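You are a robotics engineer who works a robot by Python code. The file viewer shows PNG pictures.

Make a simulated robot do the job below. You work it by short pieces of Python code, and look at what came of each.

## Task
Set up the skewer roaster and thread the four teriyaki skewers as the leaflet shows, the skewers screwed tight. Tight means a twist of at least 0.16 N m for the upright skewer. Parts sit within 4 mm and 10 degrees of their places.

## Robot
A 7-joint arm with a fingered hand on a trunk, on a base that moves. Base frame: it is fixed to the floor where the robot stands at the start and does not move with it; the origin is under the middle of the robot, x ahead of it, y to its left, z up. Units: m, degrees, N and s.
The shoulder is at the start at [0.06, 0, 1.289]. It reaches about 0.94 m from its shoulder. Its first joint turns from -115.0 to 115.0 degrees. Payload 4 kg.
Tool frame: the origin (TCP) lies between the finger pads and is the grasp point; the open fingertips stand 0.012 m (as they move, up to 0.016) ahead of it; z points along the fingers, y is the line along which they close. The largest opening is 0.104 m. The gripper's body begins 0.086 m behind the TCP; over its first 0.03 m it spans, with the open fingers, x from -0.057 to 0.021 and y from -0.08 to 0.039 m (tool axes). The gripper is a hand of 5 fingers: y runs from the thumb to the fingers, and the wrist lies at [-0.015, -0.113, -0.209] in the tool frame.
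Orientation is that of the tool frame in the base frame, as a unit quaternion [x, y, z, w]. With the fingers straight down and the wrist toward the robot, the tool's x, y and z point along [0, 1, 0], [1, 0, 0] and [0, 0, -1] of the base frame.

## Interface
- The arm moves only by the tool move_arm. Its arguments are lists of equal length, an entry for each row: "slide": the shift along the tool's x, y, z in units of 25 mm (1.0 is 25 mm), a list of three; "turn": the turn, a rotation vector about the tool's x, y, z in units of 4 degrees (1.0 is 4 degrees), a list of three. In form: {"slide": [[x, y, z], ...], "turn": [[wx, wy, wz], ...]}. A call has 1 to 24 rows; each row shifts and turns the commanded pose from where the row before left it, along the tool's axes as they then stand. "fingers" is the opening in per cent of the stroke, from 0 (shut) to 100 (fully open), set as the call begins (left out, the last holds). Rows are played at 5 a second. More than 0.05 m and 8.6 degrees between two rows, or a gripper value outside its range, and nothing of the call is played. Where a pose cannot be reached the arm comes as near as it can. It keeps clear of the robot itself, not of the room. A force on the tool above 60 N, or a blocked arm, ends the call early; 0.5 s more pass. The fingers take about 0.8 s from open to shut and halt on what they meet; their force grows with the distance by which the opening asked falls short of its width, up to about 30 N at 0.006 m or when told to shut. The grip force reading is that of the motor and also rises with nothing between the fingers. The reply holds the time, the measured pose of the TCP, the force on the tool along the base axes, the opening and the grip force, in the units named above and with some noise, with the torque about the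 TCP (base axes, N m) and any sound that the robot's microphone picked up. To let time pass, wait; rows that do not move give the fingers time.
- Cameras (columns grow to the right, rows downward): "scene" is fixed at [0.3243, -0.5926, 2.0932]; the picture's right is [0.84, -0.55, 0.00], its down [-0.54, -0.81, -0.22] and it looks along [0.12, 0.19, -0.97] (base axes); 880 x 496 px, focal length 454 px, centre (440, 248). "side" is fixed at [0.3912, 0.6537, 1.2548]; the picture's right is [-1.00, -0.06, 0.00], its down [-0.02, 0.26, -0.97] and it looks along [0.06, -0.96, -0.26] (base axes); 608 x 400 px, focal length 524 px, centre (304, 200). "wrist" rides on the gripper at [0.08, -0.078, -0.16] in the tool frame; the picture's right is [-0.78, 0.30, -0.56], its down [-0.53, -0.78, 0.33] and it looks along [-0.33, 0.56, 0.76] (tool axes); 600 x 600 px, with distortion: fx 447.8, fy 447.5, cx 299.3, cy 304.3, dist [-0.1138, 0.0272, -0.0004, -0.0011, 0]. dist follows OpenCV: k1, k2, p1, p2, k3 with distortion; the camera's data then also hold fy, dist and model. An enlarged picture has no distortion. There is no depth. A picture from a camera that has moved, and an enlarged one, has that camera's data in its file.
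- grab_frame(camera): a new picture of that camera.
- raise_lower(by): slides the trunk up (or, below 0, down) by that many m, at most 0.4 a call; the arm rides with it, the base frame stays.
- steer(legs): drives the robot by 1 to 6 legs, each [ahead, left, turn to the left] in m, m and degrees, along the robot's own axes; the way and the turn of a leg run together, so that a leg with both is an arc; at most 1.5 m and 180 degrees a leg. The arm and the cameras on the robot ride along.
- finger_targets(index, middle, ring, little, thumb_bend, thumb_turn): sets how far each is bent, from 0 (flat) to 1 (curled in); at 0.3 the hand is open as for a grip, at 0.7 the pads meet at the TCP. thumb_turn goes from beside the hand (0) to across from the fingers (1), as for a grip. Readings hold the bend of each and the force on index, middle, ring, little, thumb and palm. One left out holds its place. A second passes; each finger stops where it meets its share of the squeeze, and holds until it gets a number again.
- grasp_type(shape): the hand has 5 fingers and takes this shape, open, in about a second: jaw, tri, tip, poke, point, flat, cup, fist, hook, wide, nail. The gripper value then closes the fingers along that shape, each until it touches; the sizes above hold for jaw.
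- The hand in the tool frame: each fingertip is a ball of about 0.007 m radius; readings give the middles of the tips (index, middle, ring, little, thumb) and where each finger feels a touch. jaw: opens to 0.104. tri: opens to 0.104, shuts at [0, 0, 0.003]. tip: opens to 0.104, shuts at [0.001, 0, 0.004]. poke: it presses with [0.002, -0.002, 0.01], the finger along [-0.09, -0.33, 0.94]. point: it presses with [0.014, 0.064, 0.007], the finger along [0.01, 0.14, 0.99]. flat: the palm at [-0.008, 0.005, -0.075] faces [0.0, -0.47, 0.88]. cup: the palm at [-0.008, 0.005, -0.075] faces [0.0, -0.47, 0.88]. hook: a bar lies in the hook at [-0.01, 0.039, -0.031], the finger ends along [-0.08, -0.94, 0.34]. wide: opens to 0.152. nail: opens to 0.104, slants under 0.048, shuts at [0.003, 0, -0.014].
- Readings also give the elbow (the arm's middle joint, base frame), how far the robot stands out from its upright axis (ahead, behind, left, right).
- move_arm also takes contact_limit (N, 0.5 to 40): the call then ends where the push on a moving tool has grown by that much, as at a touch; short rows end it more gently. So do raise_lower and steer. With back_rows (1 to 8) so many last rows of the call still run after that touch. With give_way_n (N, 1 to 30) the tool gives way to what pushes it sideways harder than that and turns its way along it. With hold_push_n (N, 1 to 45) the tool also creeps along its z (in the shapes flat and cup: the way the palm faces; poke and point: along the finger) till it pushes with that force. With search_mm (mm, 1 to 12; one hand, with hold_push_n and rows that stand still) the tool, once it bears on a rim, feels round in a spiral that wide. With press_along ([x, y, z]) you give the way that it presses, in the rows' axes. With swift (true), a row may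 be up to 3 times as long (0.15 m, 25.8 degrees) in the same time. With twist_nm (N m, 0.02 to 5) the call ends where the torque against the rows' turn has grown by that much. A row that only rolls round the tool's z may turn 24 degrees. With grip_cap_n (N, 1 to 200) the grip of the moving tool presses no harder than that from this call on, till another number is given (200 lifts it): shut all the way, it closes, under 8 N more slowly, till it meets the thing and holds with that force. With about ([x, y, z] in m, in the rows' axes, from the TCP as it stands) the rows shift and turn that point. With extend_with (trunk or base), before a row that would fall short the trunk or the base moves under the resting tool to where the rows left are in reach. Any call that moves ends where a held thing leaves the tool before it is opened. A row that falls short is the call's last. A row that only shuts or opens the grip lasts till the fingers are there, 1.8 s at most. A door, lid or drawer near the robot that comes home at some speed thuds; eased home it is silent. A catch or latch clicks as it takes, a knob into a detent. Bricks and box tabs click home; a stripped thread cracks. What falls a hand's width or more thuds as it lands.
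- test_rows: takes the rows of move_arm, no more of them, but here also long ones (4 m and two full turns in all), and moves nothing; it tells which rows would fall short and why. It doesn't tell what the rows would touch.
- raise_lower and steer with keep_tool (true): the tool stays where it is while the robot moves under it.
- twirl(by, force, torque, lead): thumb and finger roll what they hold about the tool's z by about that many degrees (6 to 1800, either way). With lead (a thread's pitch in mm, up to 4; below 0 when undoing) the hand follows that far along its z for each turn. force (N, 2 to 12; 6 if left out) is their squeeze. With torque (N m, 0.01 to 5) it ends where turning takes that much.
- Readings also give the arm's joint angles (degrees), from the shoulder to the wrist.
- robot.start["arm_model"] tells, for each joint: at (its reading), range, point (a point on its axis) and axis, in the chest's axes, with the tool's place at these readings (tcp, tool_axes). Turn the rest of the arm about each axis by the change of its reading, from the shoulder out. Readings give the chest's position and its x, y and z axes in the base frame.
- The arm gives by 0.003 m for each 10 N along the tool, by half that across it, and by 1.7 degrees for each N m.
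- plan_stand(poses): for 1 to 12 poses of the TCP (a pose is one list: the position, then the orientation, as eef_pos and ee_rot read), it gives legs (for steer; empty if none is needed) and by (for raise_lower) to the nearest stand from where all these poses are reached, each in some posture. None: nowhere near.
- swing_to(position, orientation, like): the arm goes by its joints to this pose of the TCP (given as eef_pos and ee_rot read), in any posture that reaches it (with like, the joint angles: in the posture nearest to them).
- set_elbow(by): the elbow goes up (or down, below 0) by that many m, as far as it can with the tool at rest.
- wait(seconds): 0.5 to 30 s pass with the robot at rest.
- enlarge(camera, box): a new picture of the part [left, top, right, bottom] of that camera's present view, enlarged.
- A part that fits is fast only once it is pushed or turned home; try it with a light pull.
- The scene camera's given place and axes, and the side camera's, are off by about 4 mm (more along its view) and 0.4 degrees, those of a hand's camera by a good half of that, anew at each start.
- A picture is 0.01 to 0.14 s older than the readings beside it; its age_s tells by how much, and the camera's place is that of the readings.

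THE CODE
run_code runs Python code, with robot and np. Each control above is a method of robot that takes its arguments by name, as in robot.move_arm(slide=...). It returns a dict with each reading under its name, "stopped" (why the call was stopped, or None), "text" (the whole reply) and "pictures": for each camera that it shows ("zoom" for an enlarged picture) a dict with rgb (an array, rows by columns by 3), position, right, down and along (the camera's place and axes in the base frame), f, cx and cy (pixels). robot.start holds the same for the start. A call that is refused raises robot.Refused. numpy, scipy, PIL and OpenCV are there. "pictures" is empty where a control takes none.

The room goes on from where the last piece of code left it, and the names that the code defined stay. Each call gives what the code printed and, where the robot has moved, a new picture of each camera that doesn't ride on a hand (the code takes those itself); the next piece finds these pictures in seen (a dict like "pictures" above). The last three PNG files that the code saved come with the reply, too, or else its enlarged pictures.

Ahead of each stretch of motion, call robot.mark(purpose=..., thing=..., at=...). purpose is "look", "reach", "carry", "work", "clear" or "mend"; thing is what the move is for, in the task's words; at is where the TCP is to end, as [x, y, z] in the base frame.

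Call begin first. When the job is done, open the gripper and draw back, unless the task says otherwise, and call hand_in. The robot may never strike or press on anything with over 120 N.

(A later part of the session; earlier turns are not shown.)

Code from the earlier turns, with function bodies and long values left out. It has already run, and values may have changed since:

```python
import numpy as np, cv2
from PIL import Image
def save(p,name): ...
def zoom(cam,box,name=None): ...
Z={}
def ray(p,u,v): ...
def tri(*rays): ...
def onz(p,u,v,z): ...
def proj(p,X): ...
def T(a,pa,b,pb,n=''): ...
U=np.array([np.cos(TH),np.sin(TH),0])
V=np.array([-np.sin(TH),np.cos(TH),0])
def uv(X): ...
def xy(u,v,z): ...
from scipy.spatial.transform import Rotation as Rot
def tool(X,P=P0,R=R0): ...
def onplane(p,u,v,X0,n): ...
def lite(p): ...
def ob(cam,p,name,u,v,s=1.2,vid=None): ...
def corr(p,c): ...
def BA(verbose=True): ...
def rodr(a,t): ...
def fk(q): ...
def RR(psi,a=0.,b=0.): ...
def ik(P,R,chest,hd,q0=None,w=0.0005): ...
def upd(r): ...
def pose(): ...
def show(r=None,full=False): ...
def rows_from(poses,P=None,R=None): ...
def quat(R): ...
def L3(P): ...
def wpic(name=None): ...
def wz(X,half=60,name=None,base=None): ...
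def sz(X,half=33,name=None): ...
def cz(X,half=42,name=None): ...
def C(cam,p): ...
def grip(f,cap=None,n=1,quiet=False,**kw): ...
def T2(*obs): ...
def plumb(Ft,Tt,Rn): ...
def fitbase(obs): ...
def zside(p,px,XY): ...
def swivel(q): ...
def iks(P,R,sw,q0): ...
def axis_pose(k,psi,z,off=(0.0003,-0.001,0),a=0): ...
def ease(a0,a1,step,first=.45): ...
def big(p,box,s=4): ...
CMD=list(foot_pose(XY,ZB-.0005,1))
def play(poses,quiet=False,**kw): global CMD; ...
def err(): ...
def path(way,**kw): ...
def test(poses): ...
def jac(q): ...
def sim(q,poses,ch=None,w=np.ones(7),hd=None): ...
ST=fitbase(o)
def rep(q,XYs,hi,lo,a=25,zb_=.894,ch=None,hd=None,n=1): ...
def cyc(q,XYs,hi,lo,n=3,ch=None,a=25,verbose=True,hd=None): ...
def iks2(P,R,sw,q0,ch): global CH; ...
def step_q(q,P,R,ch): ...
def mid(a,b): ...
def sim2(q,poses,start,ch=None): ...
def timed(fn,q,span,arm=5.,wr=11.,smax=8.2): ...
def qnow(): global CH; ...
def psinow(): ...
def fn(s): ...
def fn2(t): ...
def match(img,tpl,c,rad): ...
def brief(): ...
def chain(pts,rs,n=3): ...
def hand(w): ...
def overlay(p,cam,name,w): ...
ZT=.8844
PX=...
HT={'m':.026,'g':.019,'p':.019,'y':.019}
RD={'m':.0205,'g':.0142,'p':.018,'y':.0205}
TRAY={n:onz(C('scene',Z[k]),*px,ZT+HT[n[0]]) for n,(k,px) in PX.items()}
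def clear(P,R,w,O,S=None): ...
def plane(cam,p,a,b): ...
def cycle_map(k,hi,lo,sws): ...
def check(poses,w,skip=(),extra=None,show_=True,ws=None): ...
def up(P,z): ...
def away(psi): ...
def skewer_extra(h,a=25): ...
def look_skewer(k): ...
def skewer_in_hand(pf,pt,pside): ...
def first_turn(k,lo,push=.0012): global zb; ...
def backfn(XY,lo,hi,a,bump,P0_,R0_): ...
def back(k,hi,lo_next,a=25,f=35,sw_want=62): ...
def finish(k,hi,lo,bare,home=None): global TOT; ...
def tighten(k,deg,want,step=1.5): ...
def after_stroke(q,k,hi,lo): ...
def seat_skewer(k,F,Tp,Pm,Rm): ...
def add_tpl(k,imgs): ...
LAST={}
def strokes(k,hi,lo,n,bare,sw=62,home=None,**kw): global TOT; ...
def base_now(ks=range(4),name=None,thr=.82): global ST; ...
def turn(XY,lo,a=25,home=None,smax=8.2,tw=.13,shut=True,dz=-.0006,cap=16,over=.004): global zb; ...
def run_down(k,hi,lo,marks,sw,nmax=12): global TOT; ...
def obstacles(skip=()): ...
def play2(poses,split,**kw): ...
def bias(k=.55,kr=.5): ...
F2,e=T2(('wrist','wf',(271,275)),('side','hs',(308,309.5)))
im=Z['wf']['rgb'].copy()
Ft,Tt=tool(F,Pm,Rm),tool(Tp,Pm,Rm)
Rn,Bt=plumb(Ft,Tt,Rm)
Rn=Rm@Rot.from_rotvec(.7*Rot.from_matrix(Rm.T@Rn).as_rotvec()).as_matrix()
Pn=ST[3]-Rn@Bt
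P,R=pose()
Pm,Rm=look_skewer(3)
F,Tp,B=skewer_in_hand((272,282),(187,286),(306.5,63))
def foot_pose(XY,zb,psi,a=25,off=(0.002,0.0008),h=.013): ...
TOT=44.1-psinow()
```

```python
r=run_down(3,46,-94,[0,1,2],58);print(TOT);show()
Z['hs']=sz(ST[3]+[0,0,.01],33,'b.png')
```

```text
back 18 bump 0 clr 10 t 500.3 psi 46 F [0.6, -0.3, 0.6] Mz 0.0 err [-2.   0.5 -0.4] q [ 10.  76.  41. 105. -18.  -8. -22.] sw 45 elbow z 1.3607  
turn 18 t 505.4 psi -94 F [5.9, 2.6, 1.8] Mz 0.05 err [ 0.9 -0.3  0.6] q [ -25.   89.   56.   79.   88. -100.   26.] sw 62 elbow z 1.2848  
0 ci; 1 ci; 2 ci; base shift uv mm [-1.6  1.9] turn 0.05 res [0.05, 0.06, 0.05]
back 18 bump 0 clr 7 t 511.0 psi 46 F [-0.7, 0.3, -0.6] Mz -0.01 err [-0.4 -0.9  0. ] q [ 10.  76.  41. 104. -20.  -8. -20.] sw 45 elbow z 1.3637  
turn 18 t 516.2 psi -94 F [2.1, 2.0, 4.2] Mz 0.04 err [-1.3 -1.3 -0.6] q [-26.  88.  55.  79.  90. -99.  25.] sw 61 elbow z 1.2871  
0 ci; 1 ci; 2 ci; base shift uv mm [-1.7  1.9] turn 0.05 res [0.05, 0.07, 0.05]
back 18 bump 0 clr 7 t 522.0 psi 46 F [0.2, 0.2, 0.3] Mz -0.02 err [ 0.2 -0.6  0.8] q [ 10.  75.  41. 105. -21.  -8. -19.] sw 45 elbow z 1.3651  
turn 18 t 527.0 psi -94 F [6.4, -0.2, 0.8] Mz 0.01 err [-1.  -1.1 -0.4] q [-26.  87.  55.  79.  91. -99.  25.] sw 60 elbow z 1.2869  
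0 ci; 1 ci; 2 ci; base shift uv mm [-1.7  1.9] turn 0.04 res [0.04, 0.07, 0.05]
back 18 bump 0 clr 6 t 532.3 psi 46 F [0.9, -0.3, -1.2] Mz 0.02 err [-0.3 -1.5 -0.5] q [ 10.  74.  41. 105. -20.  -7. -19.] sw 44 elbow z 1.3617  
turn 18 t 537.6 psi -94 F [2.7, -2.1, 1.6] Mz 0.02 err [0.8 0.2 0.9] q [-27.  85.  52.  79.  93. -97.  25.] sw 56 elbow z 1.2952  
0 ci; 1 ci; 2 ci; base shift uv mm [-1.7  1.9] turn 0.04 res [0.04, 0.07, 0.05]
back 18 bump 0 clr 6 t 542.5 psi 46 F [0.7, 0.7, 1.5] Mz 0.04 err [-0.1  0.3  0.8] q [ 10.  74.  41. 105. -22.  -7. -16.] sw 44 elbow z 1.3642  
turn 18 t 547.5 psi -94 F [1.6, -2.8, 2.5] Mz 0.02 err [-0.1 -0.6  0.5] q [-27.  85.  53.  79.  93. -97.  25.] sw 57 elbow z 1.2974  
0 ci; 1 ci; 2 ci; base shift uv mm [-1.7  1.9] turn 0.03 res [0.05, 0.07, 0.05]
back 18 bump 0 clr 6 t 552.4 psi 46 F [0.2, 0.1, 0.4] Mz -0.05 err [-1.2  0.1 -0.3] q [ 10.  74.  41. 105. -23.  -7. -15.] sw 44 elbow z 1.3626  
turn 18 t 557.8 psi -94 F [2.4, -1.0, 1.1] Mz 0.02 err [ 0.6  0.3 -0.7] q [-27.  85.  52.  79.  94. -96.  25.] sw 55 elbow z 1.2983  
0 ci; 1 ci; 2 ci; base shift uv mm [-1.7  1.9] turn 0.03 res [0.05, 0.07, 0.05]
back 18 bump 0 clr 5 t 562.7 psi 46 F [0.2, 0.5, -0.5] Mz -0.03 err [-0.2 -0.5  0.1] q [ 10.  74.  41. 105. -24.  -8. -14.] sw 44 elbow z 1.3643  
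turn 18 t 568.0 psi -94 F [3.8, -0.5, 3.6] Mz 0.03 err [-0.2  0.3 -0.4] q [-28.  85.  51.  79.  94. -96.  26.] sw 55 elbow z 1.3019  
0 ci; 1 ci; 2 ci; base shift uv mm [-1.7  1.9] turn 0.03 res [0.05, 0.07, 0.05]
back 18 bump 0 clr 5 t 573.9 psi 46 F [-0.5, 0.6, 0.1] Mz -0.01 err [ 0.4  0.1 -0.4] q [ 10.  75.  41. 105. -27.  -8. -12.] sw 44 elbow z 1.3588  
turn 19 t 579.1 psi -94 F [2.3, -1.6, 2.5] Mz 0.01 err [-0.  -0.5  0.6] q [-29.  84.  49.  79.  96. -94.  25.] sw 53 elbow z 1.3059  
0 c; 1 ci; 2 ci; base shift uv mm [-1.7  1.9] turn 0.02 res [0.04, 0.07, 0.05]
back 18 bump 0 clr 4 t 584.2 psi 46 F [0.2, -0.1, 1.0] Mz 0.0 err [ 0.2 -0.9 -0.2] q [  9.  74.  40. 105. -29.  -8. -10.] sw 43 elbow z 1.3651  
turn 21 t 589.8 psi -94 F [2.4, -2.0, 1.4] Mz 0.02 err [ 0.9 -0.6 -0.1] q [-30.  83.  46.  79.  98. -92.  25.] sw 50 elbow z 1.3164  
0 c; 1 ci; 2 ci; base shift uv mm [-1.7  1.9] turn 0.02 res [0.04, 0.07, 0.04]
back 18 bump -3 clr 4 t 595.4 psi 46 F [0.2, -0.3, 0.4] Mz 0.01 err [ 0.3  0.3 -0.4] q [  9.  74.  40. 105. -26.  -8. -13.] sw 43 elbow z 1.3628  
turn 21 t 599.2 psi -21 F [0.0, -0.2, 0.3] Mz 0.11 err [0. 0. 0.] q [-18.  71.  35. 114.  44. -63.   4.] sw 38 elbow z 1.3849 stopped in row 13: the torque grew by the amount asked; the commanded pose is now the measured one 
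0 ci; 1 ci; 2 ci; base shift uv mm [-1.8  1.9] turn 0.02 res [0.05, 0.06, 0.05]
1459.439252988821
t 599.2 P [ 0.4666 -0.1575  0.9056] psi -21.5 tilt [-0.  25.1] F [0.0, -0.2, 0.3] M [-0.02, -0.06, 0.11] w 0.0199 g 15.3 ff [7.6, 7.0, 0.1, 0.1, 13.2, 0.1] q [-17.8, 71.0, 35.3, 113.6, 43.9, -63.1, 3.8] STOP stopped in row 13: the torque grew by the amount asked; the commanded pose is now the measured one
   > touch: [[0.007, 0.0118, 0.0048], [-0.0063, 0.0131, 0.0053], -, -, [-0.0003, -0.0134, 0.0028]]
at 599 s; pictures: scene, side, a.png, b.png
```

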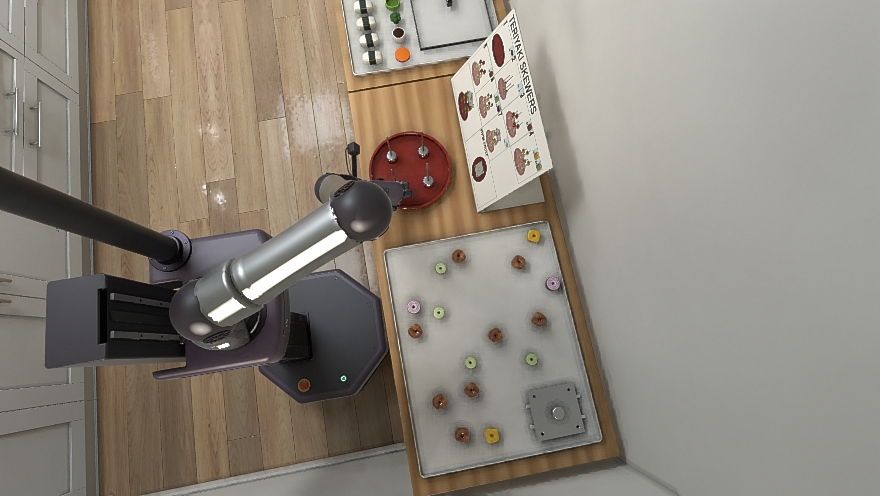

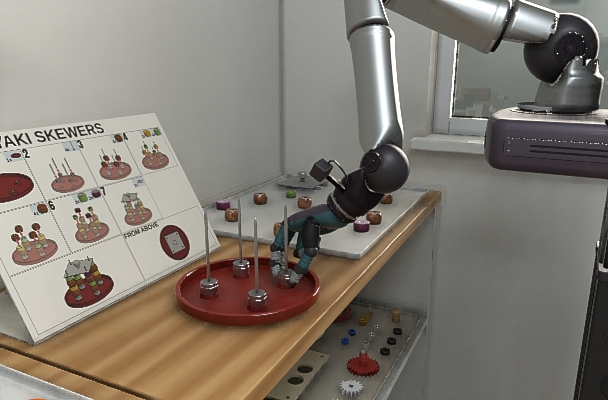

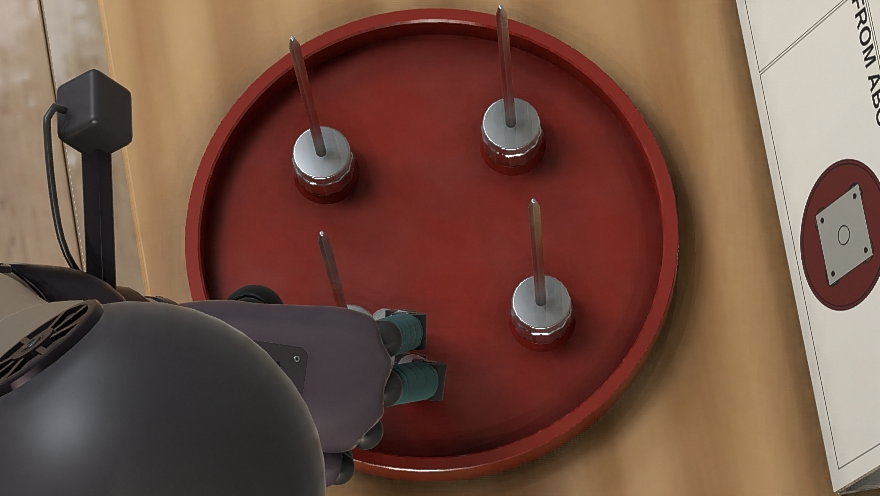

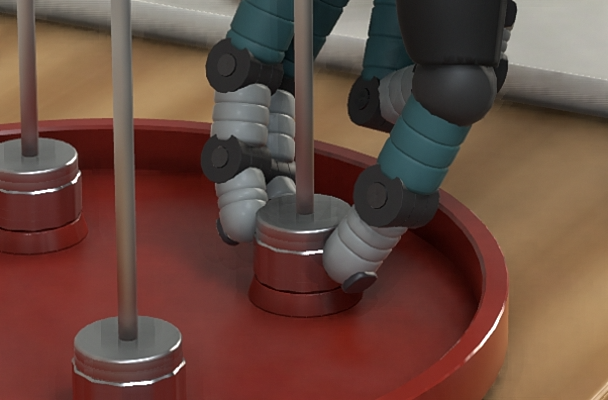

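```python
r=grip(0,cap=28,n=2)
r=tighten(3,19.5,.26)
o=base_now([0,1,2]);Z['wf']=wz(pose()[0],110,'a.png')
```

```text
t 600.1 P [ 0.4672 -0.1557  0.9057] psi -21.1 tilt [-0.1 25.1] F [1.6, 0.5, 1.0] M [-0.07, -0.1, 0.14] w 0.0174 g 28.0 ff [14.8, 13.0, 0.0, 0.0, 25.4, 0.0] q [-17.8, 70.9, 35.2, 113.6, 43.6, -63.1, 3.9]  
   > mean force: [0.8, -0.64, 0.11]
   > touch: [[0.006, 0.0117, 0.0039], [-0.009, 0.0128, 0.0056], -, -, [-0.0019, -0.0125, 0.0028]]
tighten from 0.14 t 603.5 psi -32 F [0.3, -3.9, -0.4] Mz 0.14 err [0. 0. 0.] q [-20.  72.  37. 111.  53. -69.   6.] sw 40 elbow z 1.3738 stopped in row 8: the torque grew by the amount asked; the commanded pose is now the measured one 
[-0.08, -0.03, 0.23] [0.12, -3.0, 0.35] [18.6, 17.6, 0.0, 0.0, 26.3, 0.0] [[0.0054, 0.0115, 0.0036], [-0.0055, 0.013, 0.0051], None, None, [0.0001, -0.0131, 0.0038]]
0 ci; 1 ci; 2 ci; base shift uv mm [-1.8  1.9] turn 0.01 res [0.05, 0.06, 0.05]
at 604 s; pictures: scene, side, a.png
```

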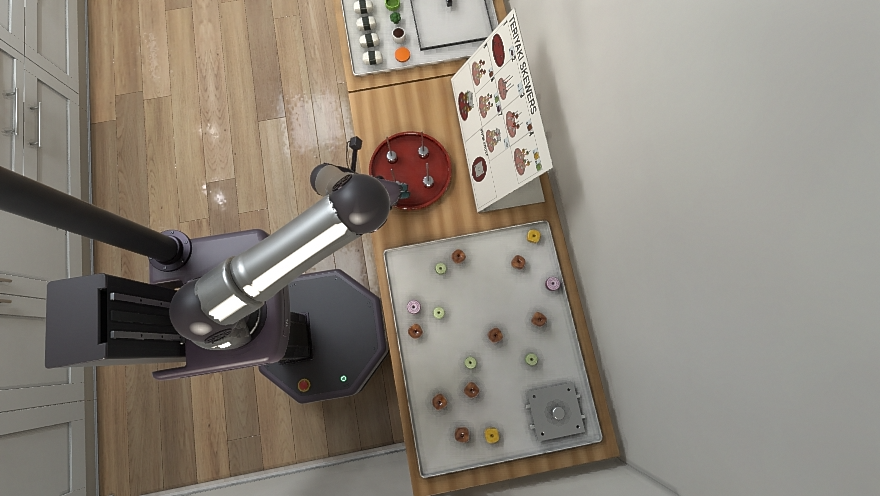

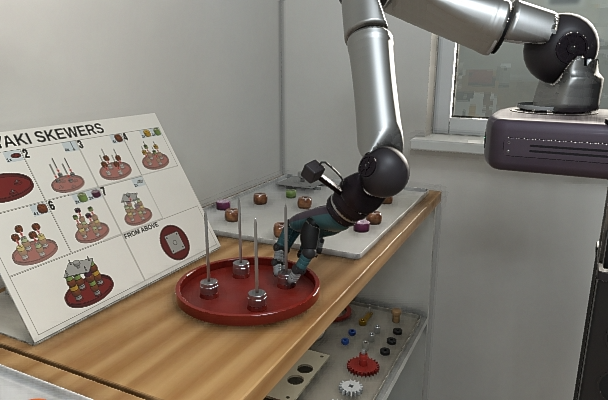

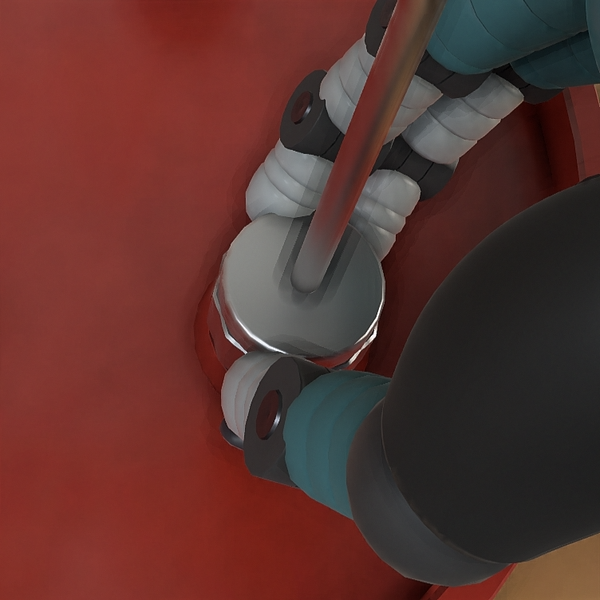

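```python
ms=[upd(robot.wait(seconds=.5))['moment'][2] for i in range(4)];print(ms,np.mean(ms))
```

```text
[0.21, 0.22, 0.24, 0.2] 0.21749999999999997
at 606 s; pictures: scene, side
```

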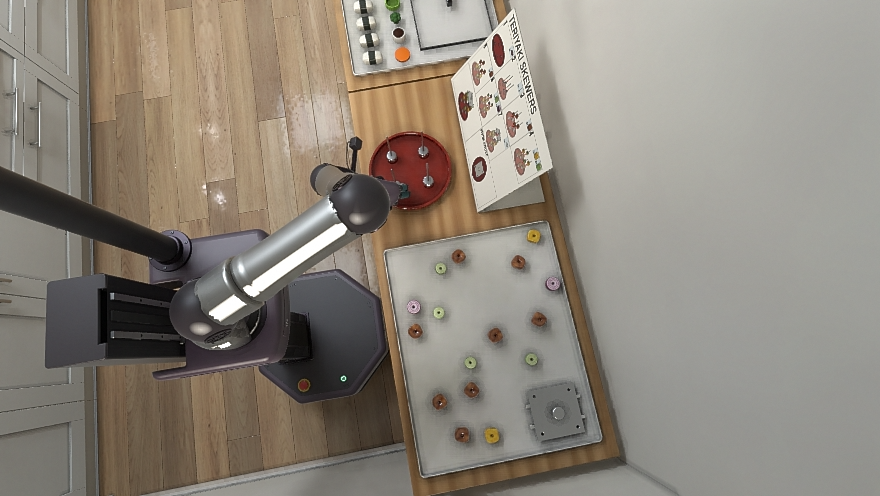

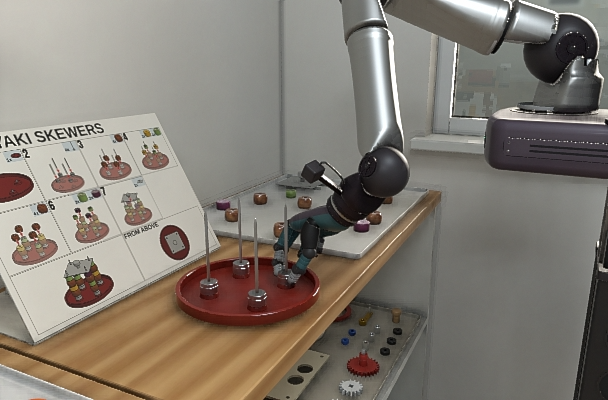

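```python
ORI={}
vis=[]
for n,(k,px) in PX.items():
    if n[0] not in 'my': continue
    p=C('scene',Z[k]);c=TRAY[n].copy();zc=ZT+HT[n[0]]*.55;s=8000
    g=np.arange(-240,240)/s;uu,vv=np.meshgrid(g,g)
    Pw=c[:2]+(-vv[...,None])*U[:2]+(-uu[...,None])*V[:2];Pw=np.dstack([Pw,np.full(uu.shape,zc)])
    X=Pw-p['position'];d=X@p['along']
    im=cv2.remap(Z[k]['rgb'],(X@p['right']/d*p['f']+p['cx']).astype(np.float32),(X@p['down']/d*p['f']+p['cy']).astype(np.float32),cv2.INTER_CUBIC)
    f=im.astype(float);m=((f[...,0]-f[...,2])>22).astype(np.uint8)
    cs,_=cv2.findContours(m,cv2.RETR_EXTERNAL,cv2.CHAIN_APPROX_NONE);cc=max(cs,key=cv2.contourArea)[:,0].astype(float);cc=cv2.convexHull(cc.astype(np.float32))[:,0]
    M=cv2.moments(cc);cx,cy=M['m10']/M['m00'],M['m01']/M['m00']
    pu=-(cc[:,1]-cy)/s;pv=-(cc[:,0]-cx)/s
    th=np.radians(np.arange(0,180,1.));wd=np.array([np.ptp(pu*np.cos(t)+pv*np.sin(t)) for t in th])
    c4=np.sum(wd*np.exp(4j*th));ang=(np.degrees(np.angle(-c4))/4);ORI[n]=ang
    print(n,'flat normal %.1f'%ang,'widths %.1f %.1f max %.1f'%(np.interp(ang%180,np.degrees(th),wd)*1000,np.interp((ang+90)%180,np.degrees(th),wd)*1000,wd.max()*1000),'centre off uv %.1f %.1f'%(-(cy-240)/8,-(cx-240)/8),uv(c))
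    cv2.line(im,(240,240),(int(240-200*np.sin(np.radians(ang))),int(240-200*np.cos(np.radians(ang)))),(0,255,255),2);cv2.putText(im,n,(10,40),0,1.3,(0,0,0),3);vis.append(cv2.resize(im,(240,240)))
Image.fromarray(np.vstack([np.hstack(vis[:5]),np.hstack(vis[5:])])).save('a.png')
ZF=.9095
STACK={k:[] for k in range(4)}
for layer,z0,h,w in((1,ZF,.018,.046),(2,ZF+.026,.0155,.044)):
  STACK={k:([] if layer==1 else ['m']) for k in range(4)}
  O=obstacles()
  for k in range(4):
    for a in(0,22):
        out=[]
        for ps in(-90,-45,0,45,90):
            for dz in np.arange(0,.06,.002):
                c=clear(*foot_pose(ST[k],z0+dz,ps,a,off=(0,.001),h=h),w,O)
                if c[0]>.003: break
            out.append((ps,int(round(dz*1000))))
        print('layer',layer,'skewer',k,'tilt',a,out)
STACK={k:[] for k in range(4)}
```

```text
m1 flat normal 37.0 widths 37.3 37.4 max 40.8 centre off uv 0.1 0.6 [ 0.6258 -0.1769  0.9104]
m2 flat normal -35.9 widths 36.6 37.3 max 40.0 centre off uv -0.0 -0.3 [ 0.7817 -0.2182  0.9104]
m3 flat normal 33.4 widths 36.0 36.1 max 40.1 centre off uv -0.5 0.1 [ 0.4823 -0.3534  0.9104]
m4 flat normal 22.6 widths 36.0 35.9 max 40.2 centre off uv 0.9 0.1 [ 0.6829 -0.397   0.9104]
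m5 flat normal -40.6 widths 35.8 36.5 max 41.1 centre off uv 0.9 0.4 [ 0.803  -0.3762  0.9104]
m6 flat normal 38.7 widths 35.9 35.9 max 39.8 centre off uv 0.2 -0.5 [ 0.5989 -0.52    0.9104]
m7 flat normal 26.1 widths 35.6 36.6 max 40.4 centre off uv -0.3 -0.8 [ 0.5147 -0.5343  0.9104]
m8 flat normal -10.3 widths 35.3 36.5 max 40.6 centre off uv 0.2 -1.1 [ 0.5566 -0.6195  0.9104]
y1 flat normal -28.8 widths 35.6 38.5 max 43.1 centre off uv 0.8 0.1 [ 0.8372 -0.1541  0.9034]
y2 flat normal -1.0 widths 34.5 36.5 max 41.2 centre off uv 0.6 -1.3 [ 0.6291 -0.6332  0.9034]
layer 1 skewer 0 tilt 0 [(-90, 20), (-45, 20), (0, 20), (45, 20), (90, 20)]
layer 1 skewer 0 tilt 22 [(-90, 0), (-45, 0), (0, 40), (45, 20), (90, 40)]
layer 1 skewer 1 tilt 0 [(-90, 20), (-45, 20), (0, 20), (45, 20), (90, 20)]
layer 1 skewer 1 tilt 22 [(-90, 40), (-45, 20), (0, 40), (45, 20), (90, 0)]
layer 1 skewer 2 tilt 0 [(-90, 20), (-45, 20), (0, 20), (45, 20), (90, 20)]
layer 1 skewer 2 tilt 22 [(-90, 40), (-45, 20), (0, 0), (45, 0), (90, 0)]
layer 1 skewer 3 tilt 0 [(-90, 20), (-45, 20), (0, 20), (45, 20), (90, 20)]
layer 1 skewer 3 tilt 22 [(-90, 0), (-45, 0), (0, 0), (45, 0), (90, 40)]
layer 2 skewer 0 tilt 0 [(-90, 0), (-45, 0), (0, 0), (45, 0), (90, 0)]
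layer 2 skewer 0 tilt 22 [(-90, 0), (-45, 0), (0, 16), (45, 0), (90, 16)]
layer 2 skewer 1 tilt 0 [(-90, 0), (-45, 0), (0, 0), (45, 0), (90, 0)]
layer 2 skewer 1 tilt 22 [(-90, 16), (-45, 0), (0, 16), (45, 0), (90, 0)]
layer 2 skewer 2 tilt 0 [(-90, 0), (-45, 0), (0, 0), (45, 0), (90, 0)]
layer 2 skewer 2 tilt 22 [(-90, 16), (-45, 0), (0, 0), (45, 0), (90, 0)]
layer 2 skewer 3 tilt 0 [(-90, 0), (-45, 0), (0, 0), (45, 0), (90, 0)]
layer 2 skewer 3 tilt 22 [(-90, 0), (-45, 0), (0, 0), (45, 0), (90, 16)]
at 606 s; pictures: a.png
```

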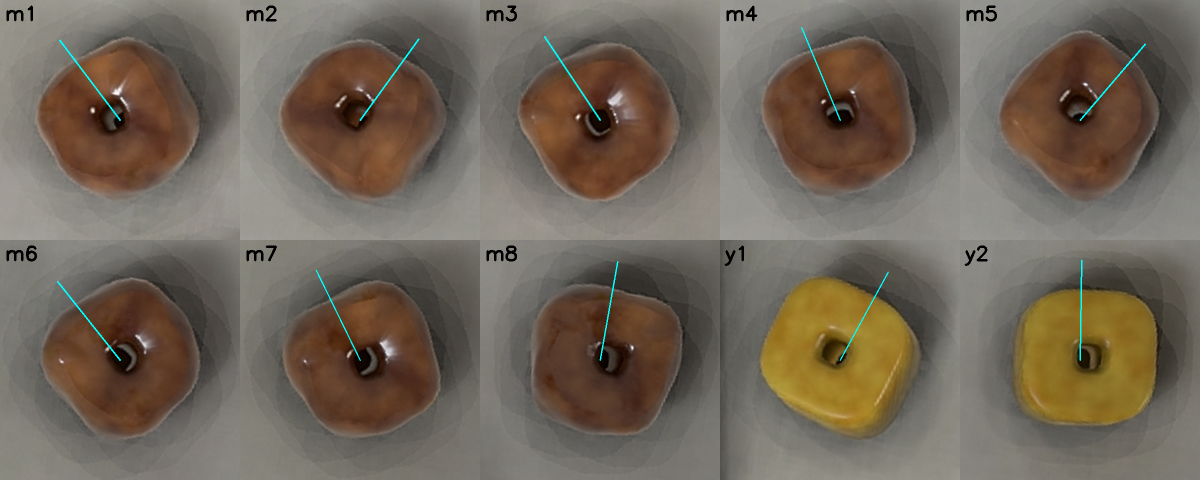

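```python
import re
def play(poses,quiet=False,**kw):
    global CMD
    for i in range(0,len(poses),24):
        ch=poses[i:i+24];sl,tu=rows_from(ch,*CMD)
        r=upd(robot.move_arm(slide=sl,turn=tu,**kw))
        if r['stopped']:
            m=re.search(r'row (\d+)',r['stopped'])
            if m and "row's line" in r['stopped']:
                j=int(m.group(1))-1;a=ch[j-1][0] if j>0 else CMD[0];d=ch[j][0]-a
                t=(pose()[0]-a)@d/max(d@d,1e-12);CMD=[a+d*t,np.array(ch[j][1])]
            else: CMD=list(pose())
            break
        CMD=[np.array(ch[-1][0]),np.array(ch[-1][1])]
    if not quiet: show(r); err()
    return r
HG={'m':.018,'g':.0145,'p':.0145,'y':.0145};WID={'m':.0355,'g':.028,'p':.036,'y':.034};OPEN={'m':48,'g':41,'p':47,'y':47}
ZTIP=1.0267
def gpose(n,psi,dz=0): return up(TRAY[n],ZT+HG[n[0]]+dz)-RR(psi)[:,1]*.0005,RR(psi)
def reach(n,psi,first=None,f=None,lead=2):
    P,R=CMD;Pg,Rg=gpose(n,psi,.007);u0,v0_=uv(P)[:2];ug,vg=uv(Pg)[:2]
    t=np.clip((v0_+.02)/(v0_-vg),0,1)
    way=(first or [(up(P,1.062),R,.03)])+[(xy(u0+(ug-u0)*t*.8,-.02,1.062),RR(psi*t*.6)),(up(Pg,.965),Rg),(Pg,Rg,.02)]
    way2=path(way,blend=([.02] if first and len(first)>1 else [])+[.025,.06,.04],v0=.01,v1=.006)
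    poses=[tuple(CMD)]+way2
    res,qs=check(poses,OPEN[n[0]]*.00104)
    return poses,res
P,R=CMD;psi=psinow();P1=foot_pose(ST[3],.8925,psi)[0]
n='m1';poses,res=reach(n,ORI[n],first=[(P1+[0,0,.045]+away(psi)*.016,R,.025),(up(P1,1.062)+away(psi)*.03,R)])
assert min(res[2:])[0]>.003
robot.mark(purpose='reach',thing='meat piece',at=L3(gpose(n,ORI[n])[0]))
r=play(poses[:8],fingers=38,quiet=True);r=play(poses[8:],fingers=48)
def rect(p,cam,c,R,s=12000,half=300,ex=None):
    """picture on the level plane through c, tool y up, tool x to the left"""
    g=(np.arange(2*half)-half)/s;uu,vv=np.meshgrid(g,g);q=C(cam,p)
    Pw=c-uu[...,None]*R[:,0]-vv[...,None]*R[:,1];X=Pw-q['position'];d=X@q['along']
    return cv2.remap(p['rgb'],(X@q['right']/d*q['f']+q['cx']).astype(np.float32),(X@q['down']/d*q['f']+q['cy']).astype(np.float32),cv2.INTER_CUBIC)
def cross(im,c=(300,300),col=(0,255,255),rings=(),s=12):
    x,y=int(round(c[0])),int(round(c[1]))
    for a,b in(((x-14,y),(x-5,y)),((x+5,y),(x+14,y)),((x,y-14),(x,y-5)),((x,y+5),(x,y+14))): cv2.line(im,a,b,col,1)
    for r_ in rings:
        for t in np.linspace(0,2*np.pi,48,endpoint=False): cv2.circle(im,(int(round(c[0]+r_*s*np.cos(t))),int(round(c[1]+r_*s*np.sin(t)))),1,col,-1)
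    return im
Z['wf']=wz(TRAY[n],110,'a.png');Image.fromarray(cross(rect(Z['wf'],'wrist',TRAY[n],RR(psinow())),rings=(5,))).save('b.png');Z['hs']=sz(TRAY[n],33,'c.png')
```

```text
21 rows; clear [(8, 'foot3'), (9, 'foot3'), (7, 'm1'), (4, 'm1')] min 4.5 m1 
  q end [ 29.  68.  38. 103.  27. -10. -85.] sw 38 maxstep [ 6.  7.  4.  4. 11.  8. 10.] margin 27.0 elbow zmin 1.37
t 613.8 P [ 0.4998 -0.4135  0.9089] psi 36.6 tilt [-0.   0.2] F [-0.6, 1.5, 0.0] M [0.01, -0.01, 0.0] w 0.0481 g 0.1 ff [0.0, 0.0, 0.1, 0.0, 0.0, 0.0] q [27.7, 69.4, 37.1, 102.2, 21.9, -10.7, -79.2]  
   err uvz mm [-0.8  2.3 -0.5] rot [ 0.16  0.02 -0.34]
at 614 s; pictures: scene, side, a.png, b.png, c.png
```

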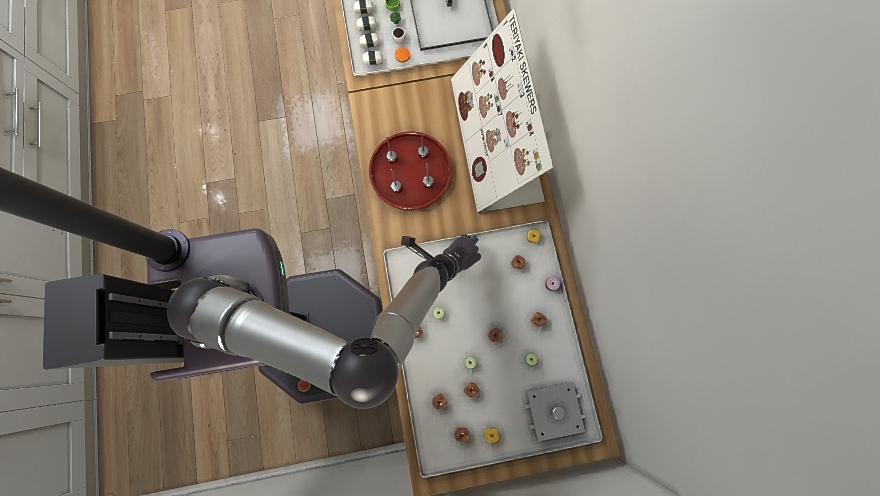

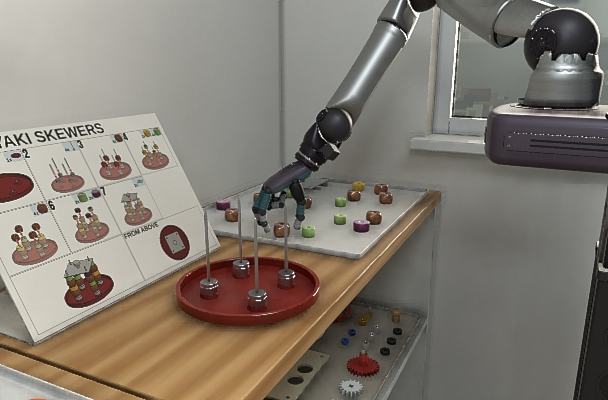

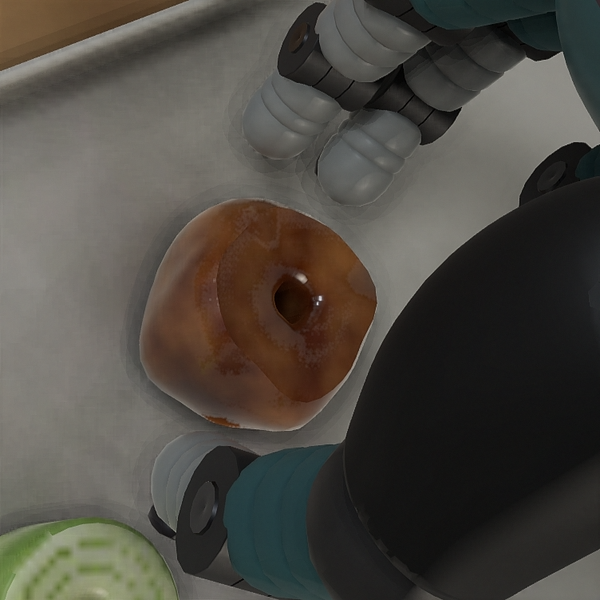

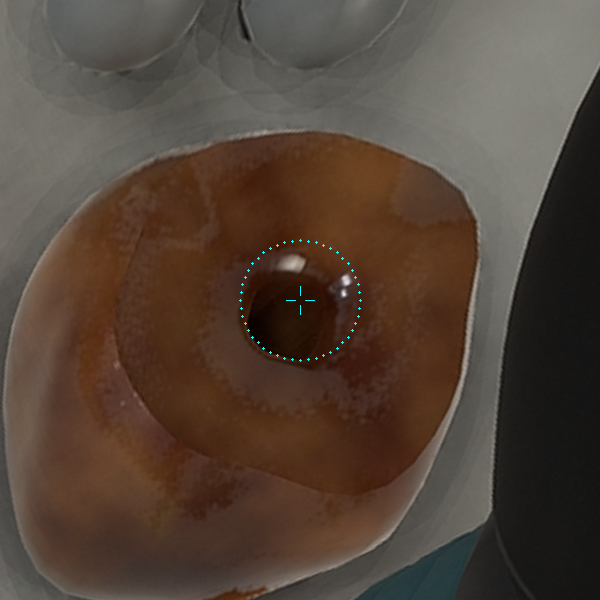

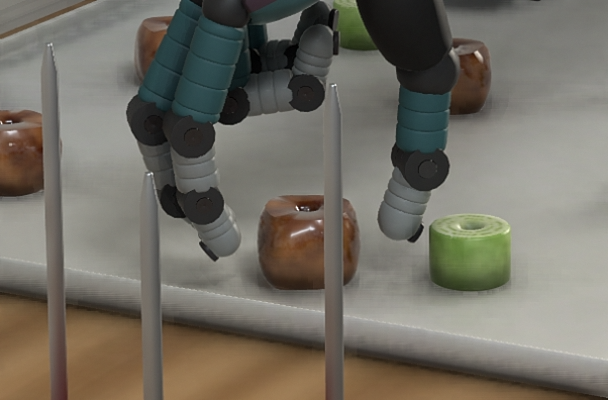

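```python
o=base_now([0,1,2]);add_tpl(3,LAST)
def piece_extra(n):
    zc=HG[n[0]]-HT[n[0]]/2;h=HT[n[0]]/2
    return np.array([[*(np.array([np.cos(t),np.sin(t)])*(RD[n[0]]-h)),zc,h+.001] for t in np.arange(0,6.28,.785)])
def pick(n,psi,off=(0,0)):
    bias(.75,.35)
    Pg,Rg=gpose(n,psi);Pg=Pg+Rg[:,0]*off[0]+Rg[:,1]*off[1]
    play([(Pg+[0,0,.003],Rg),(Pg+[0,0,.0005],Rg),(Pg,Rg)],fingers=OPEN[n[0]]-6,quiet=True)
    r=grip(0,cap=8,n=2,quiet=True);P,R=pose();HELD.update(n=n,top=P[2]-TRAY[n][2],c0=tool(TRAY[n],P,R),psi=psi)
    print('grip w',r['width'],'ff',r['finger forces'],'F',r['mean force'],'piece in tool',np.round(HELD['c0']*1000,1),'touch',r['touch']);bias(.3,.3)
    del TRAY[n]
HELD={}
def carry(k,psi=0.):
    n=HELD['n'];P,R=CMD;hb=HELD['top']+HT[n[0]]
    Ph=up(ST[k],ZTIP+hb+.007);Rh=RR(psi);u0,v0_=uv(P)[:2];ug,vg=uv(Ph)[:2];t=np.clip((-.03-v0_)/(vg-v0_),0,1);zc=Ph[2]+.018
    p0=np.degrees(np.arctan2(R[:,1]@V,R[:,1]@U))
    way=[(up(P,.96),R,.025),(xy(u0+(ug-u0)*min(1,t+.15),-.03,zc),RR(p0+(psi-p0)*min(1,t+.2))),(up(Ph,zc),Rh),(Ph,Rh,.012)]
    poses=path(way,blend=[.035,.05,.015],v0=.007,v1=.004,acc=.012);res,qs=check(poses,WID[n[0]],extra=piece_extra(n))
    assert min(res[2:])[0]>.004
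    robot.mark(purpose='carry',thing=NAME[n[0]],at=L3(Ph))
    r=play(poses,quiet=True);brief();HELD['k']=k
    return r
NAME={'m':'meat piece','g':'green leek piece','p':'red onion piece','y':'pineapple piece'}
def hover_look():
    P,R=pose();n=HELD['n'];k=HELD['k'];c=up(ST[k],P[2]-HELD['top'])
    Z['wf']=wz(c,100);im=cross(rect(Z['wf'],'wrist',c,RR(psinow())),rings=(5,WID[n[0]]*500))
    Z['hs']=sz(c-[0,0,.012],33);im2=Z['hs']['rgb'].copy()
    for X in(c,up(c,c[2]-HT[n[0]]),up(ST[k],ZTIP)): cross(im2,proj(C('side',Z['hs']),X))
    Image.fromarray(np.hstack([im,cv2.resize(im2[:,104:504],(600,600),interpolation=cv2.INTER_CUBIC)])).save('a.png')
    HELD.update(c=c,Ph=P,Rh=R)
pick('m1',ORI['m1'])
r=carry(1);hover_look()
```

```text
0 ci; 1 ci; 2 ci; base shift uv mm [-1.8  1.9] turn 0.01 res [0.04, 0.05, 0.04]
grip w 0.0311 ff [1.1, 2.1, 0.1, 0.1, 3.0, 0.0] F [-0.06, 0.07, -0.18] piece in tool [-1.8  0.3 -7.4] touch [[0.0061, 0.0138, 0.0033], [-0.0073, 0.0171, 0.0038], None, None, [-0.0019, -0.0175, 0.0024]]
14 rows; clear [(10, 'g1'), (7, 'rod1')] min 7.4 rod1 
  q end [-34.  52.  24.  85. 103. -45. -77.] sw 19 maxstep [12.  6.  7.  6. 20.  7.  6.] margin 41.0 elbow zmin 1.41
t 620.0 psi 0 F [0.1, 0.0, -0.5] Mz -0.05 err [ 0.5 -0.1  0.7] q [-31.  53.  28.  86.  99. -46. -75.] sw 22 elbow z 1.493
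at 620 s; pictures: scene, side, a.png
```

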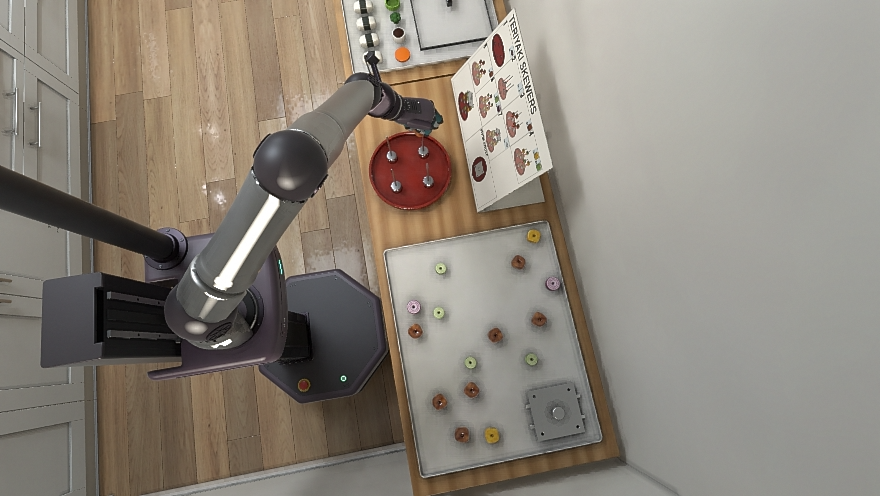

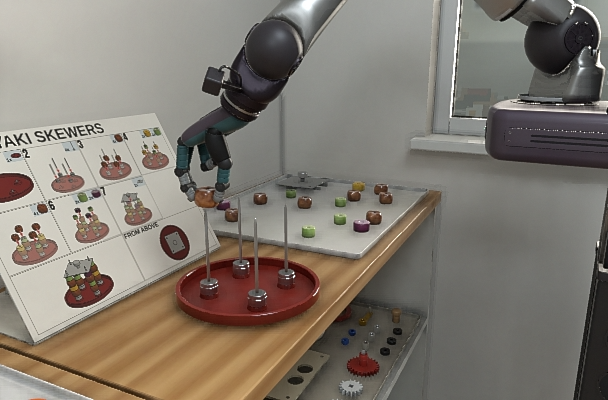

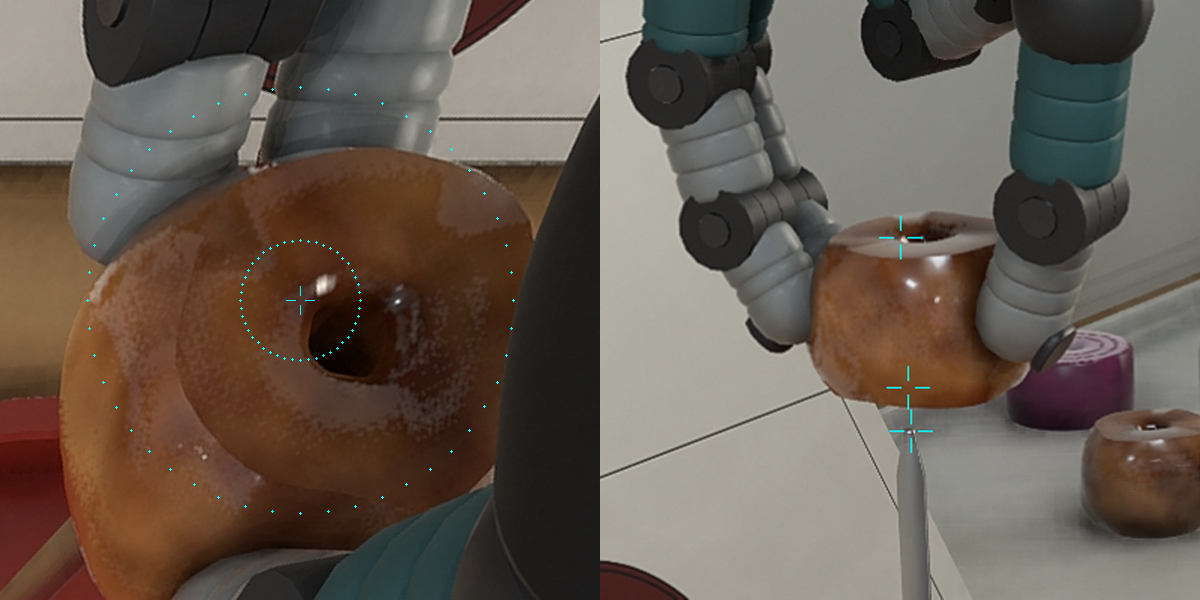

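```python
def thread(px,py,dpsi=0.,lim=4.):
    """px,py: hole's middle in the level picture"""
    n,k=HELD['n'],HELD['k'];P,R=HELD['Ph'],HELD['Rh'];Rv=RR(psinow())
    d=-(px-300)/12000*Rv[:,0]-(py-300)/12000*Rv[:,1]     # hole minus rod
    hb=HELD['top']+HT[n[0]];zs=ZF+sum(HT[m[0]] for m in STACK[k])
    zend=max(zs+hb+.0008,ZTIP-.074)
    Pc=CMD[0]-d*1.0;Pc[2]=CMD[0][2];dzc=CMD[0][2]-P[2]
    Rz=Rot.from_euler('z',dpsi,degrees=True).as_matrix();Pc=up(ST[k]+Rz@(Pc-ST[k]),Pc[2]);Rn=Rz@CMD[1]
    z0=Pc[2];zs_=[z0-.001,z0-.003,z0-.006]+list(np.arange(z0-.009,z0-.02,-.003))
    zs_+=list(np.linspace(zs_[-1],zend+dzc,int(np.ceil((zs_[-1]-zend-dzc)/.007))+1)[1:])
    poses=[((CMD[0]+Pc)/2*[1,1,0]+[0,0,z0-.0005],mid(tuple(CMD),(Pc,Rn))[1])]+[(up(Pc,z),Rn) for z in zs_]
    robot.mark(purpose='carry',thing=NAME[n[0]],at=L3(poses[-1][0]))
    r=play(poses,contact_limit=lim,quiet=True);brief();print('bottom above its place %.1f mm'%((pose()[0][2]-hb-zs)*1000),r['finger forces'],'d',np.round(uv(d)*1000,1))
    return r
r=thread(362,312)
Z['hs']=sz(pose()[0]+[0,0,.02],50,'a.png');Z['wf']=wz(pose()[0]+[0,0,.02],120,'b.png')
```

```text
t 625.4 psi 0 F [-0.7, -2.1, 0.5] Mz -0.01 err [0.1 0.  2.2] q [-35.  65.  23.  81.  90. -42. -65.] sw 21 elbow z 1.4341  
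bottom above its place 26.1 mm [2.4, 4.6, 0.1, 0.0, 6.5, 0.0] d [-1.  -5.2 -0. ]
at 625 s; pictures: scene, side, a.png, b.png
```

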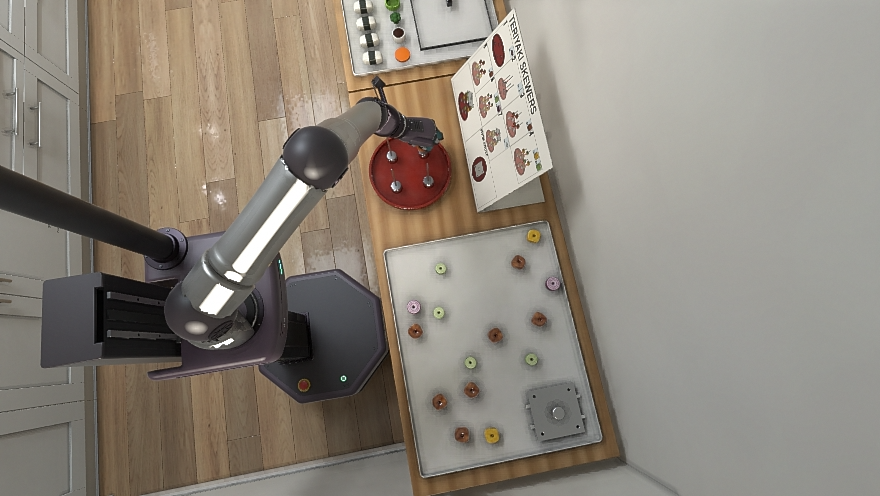

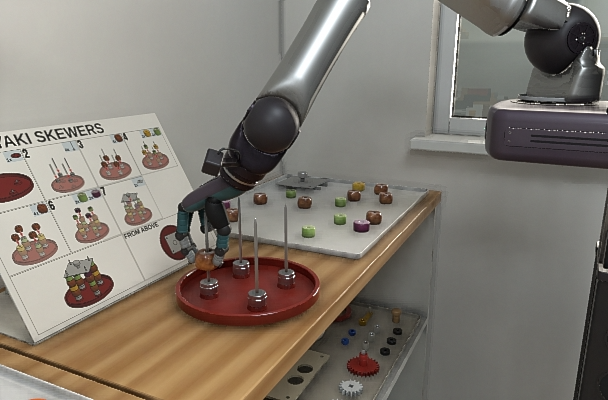

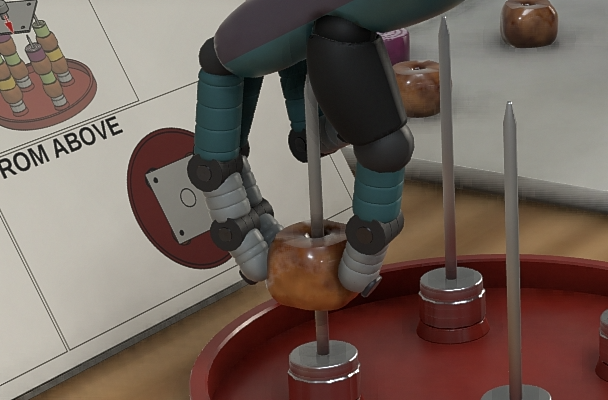

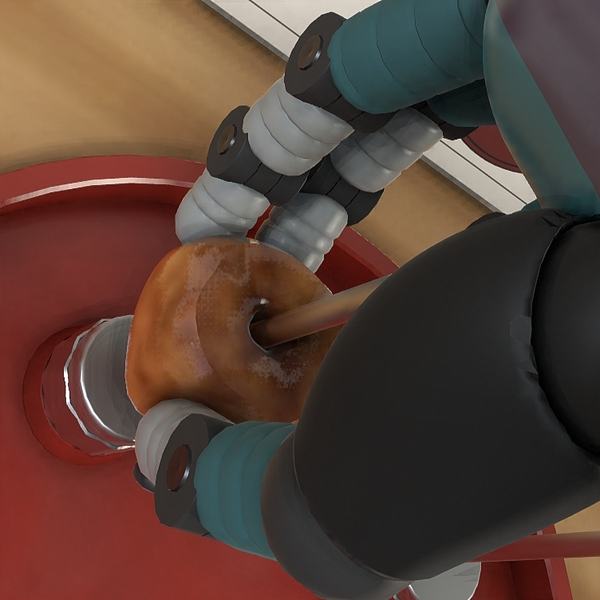

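```python
def release_and_reach(n,psi):
    STACK[HELD['k']].append(HELD['n']);bias(.4,.2)
    poses,res=reach(n,psi);assert min(res[3:])[0]>.002,min(res[3:])
    robot.mark(purpose='clear',thing=NAME[HELD['n'][0]],at=L3(up(CMD[0],1.062)))
    fo=max(OPEN[n[0]],OPEN[HELD['n'][0]])
    r=play(poses[:1]*2,fingers=fo,quiet=True);HELD['after']=sz(up(ST[HELD['k']],.95),45,'b.png')
    for l in r['text'].split('\n'):
        if 'sound' in l or 'heard' in l: print(l)
    robot.mark(purpose='reach',thing=NAME[n[0]],at=L3(gpose(n,psi)[0]))
    r=play(poses[1:],quiet=True);brief();return r
_carry=carry
def carry(k,psi=0.,pre=(-.002,0)):
    n=HELD['n'];P,R=CMD;hb=HELD['top']+HT[n[0]];Rh=RR(psi)
    Ph=up(ST[k],ZTIP+hb+.007)-Rh[:,0]*pre[0]-Rh[:,1]*pre[1];u0,v0_=uv(P)[:2];ug,vg=uv(Ph)[:2];t=np.clip((-.03-v0_)/(vg-v0_),0,1);zc=Ph[2]+.018
    p0=np.degrees(np.arctan2(R[:,1]@V,R[:,1]@U))
    way=[(up(P,.96),R,.025),(xy(u0+(ug-u0)*min(1,t+.15),-.03,zc),RR(p0+(psi-p0)*min(1,t+.2))),(up(Ph,zc),Rh),(Ph,Rh,.012)]
    poses=path(way,vmax=.04,blend=[.035,.05,.015],v0=.007,v1=.004,acc=.012);res,qs=check(poses,WID[n[0]],extra=piece_extra(n))
    assert min(res[2:])[0]>.004
    robot.mark(purpose='carry',thing=NAME[n[0]],at=L3(Ph))
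    r=play(poses,quiet=True);brief();HELD['k']=k
    return r
def fetch(n,k,psi=None,psi_put=0.):
    psi=ORI[n] if psi is None else psi
    r=release_and_reach(n,psi);assert not r['stopped']
    Z['wp']=wz(TRAY[n],110);Image.fromarray(cross(rect(Z['wp'],'wrist',TRAY[n],RR(psinow())),rings=(5,))).resize((400,400)).save('c.png')
    pick(n,psi,off=(-.0015,0));r=carry(k,psi_put);hover_look()
fetch('m2',2)
```

```text
19 rows; clear [(7, 'rod1'), (9, 'rod1'), (9, 'rod1'), (7, 'm2'), (4, 'm2')] min 4.5 m2 
  q end [ -3.  73.  13.  68.  99. -36. -72.] sw 13 maxstep [4. 4. 2. 5. 3. 2. 3.] margin 59.0 elbow zmin 1.38
t 631.1 psi -36 F [0.1, -0.3, 0.1] Mz 0.01 err [-0.3  0.2 -1.3] q [ -4.  74.  13.  68.  99. -35. -71.] sw 13 elbow z 1.3879  
grip w 0.0295 ff [3.8, 3.6, 0.0, 0.0, 6.9, 0.0] F [0.18, 0.09, -0.13] piece in tool [ 1.  -0.5 -7.8] touch [[0.006, 0.017, 0.0036], [-0.0082, 0.0161, 0.0045], None, None, [-0.0008, -0.0185, 0.003]]
15 rows; clear [(6, 'rod2')] min 6.6 rod2 
  q end [-24.  46.  24. 100.  92. -38. -68.] sw 17 maxstep [3. 4. 2. 6. 3. 2. 2.] margin 48.0 elbow zmin 1.39
t 637.4 psi -0 F [0.8, 0.8, -0.1] Mz 0.01 err [-0.2 -0.4  1.3] q [-23.  46.  25. 100.  92. -38. -68.] sw 18 elbow z 1.5302
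at 637 s; pictures: scene, side, b.png, c.png, a.png
```

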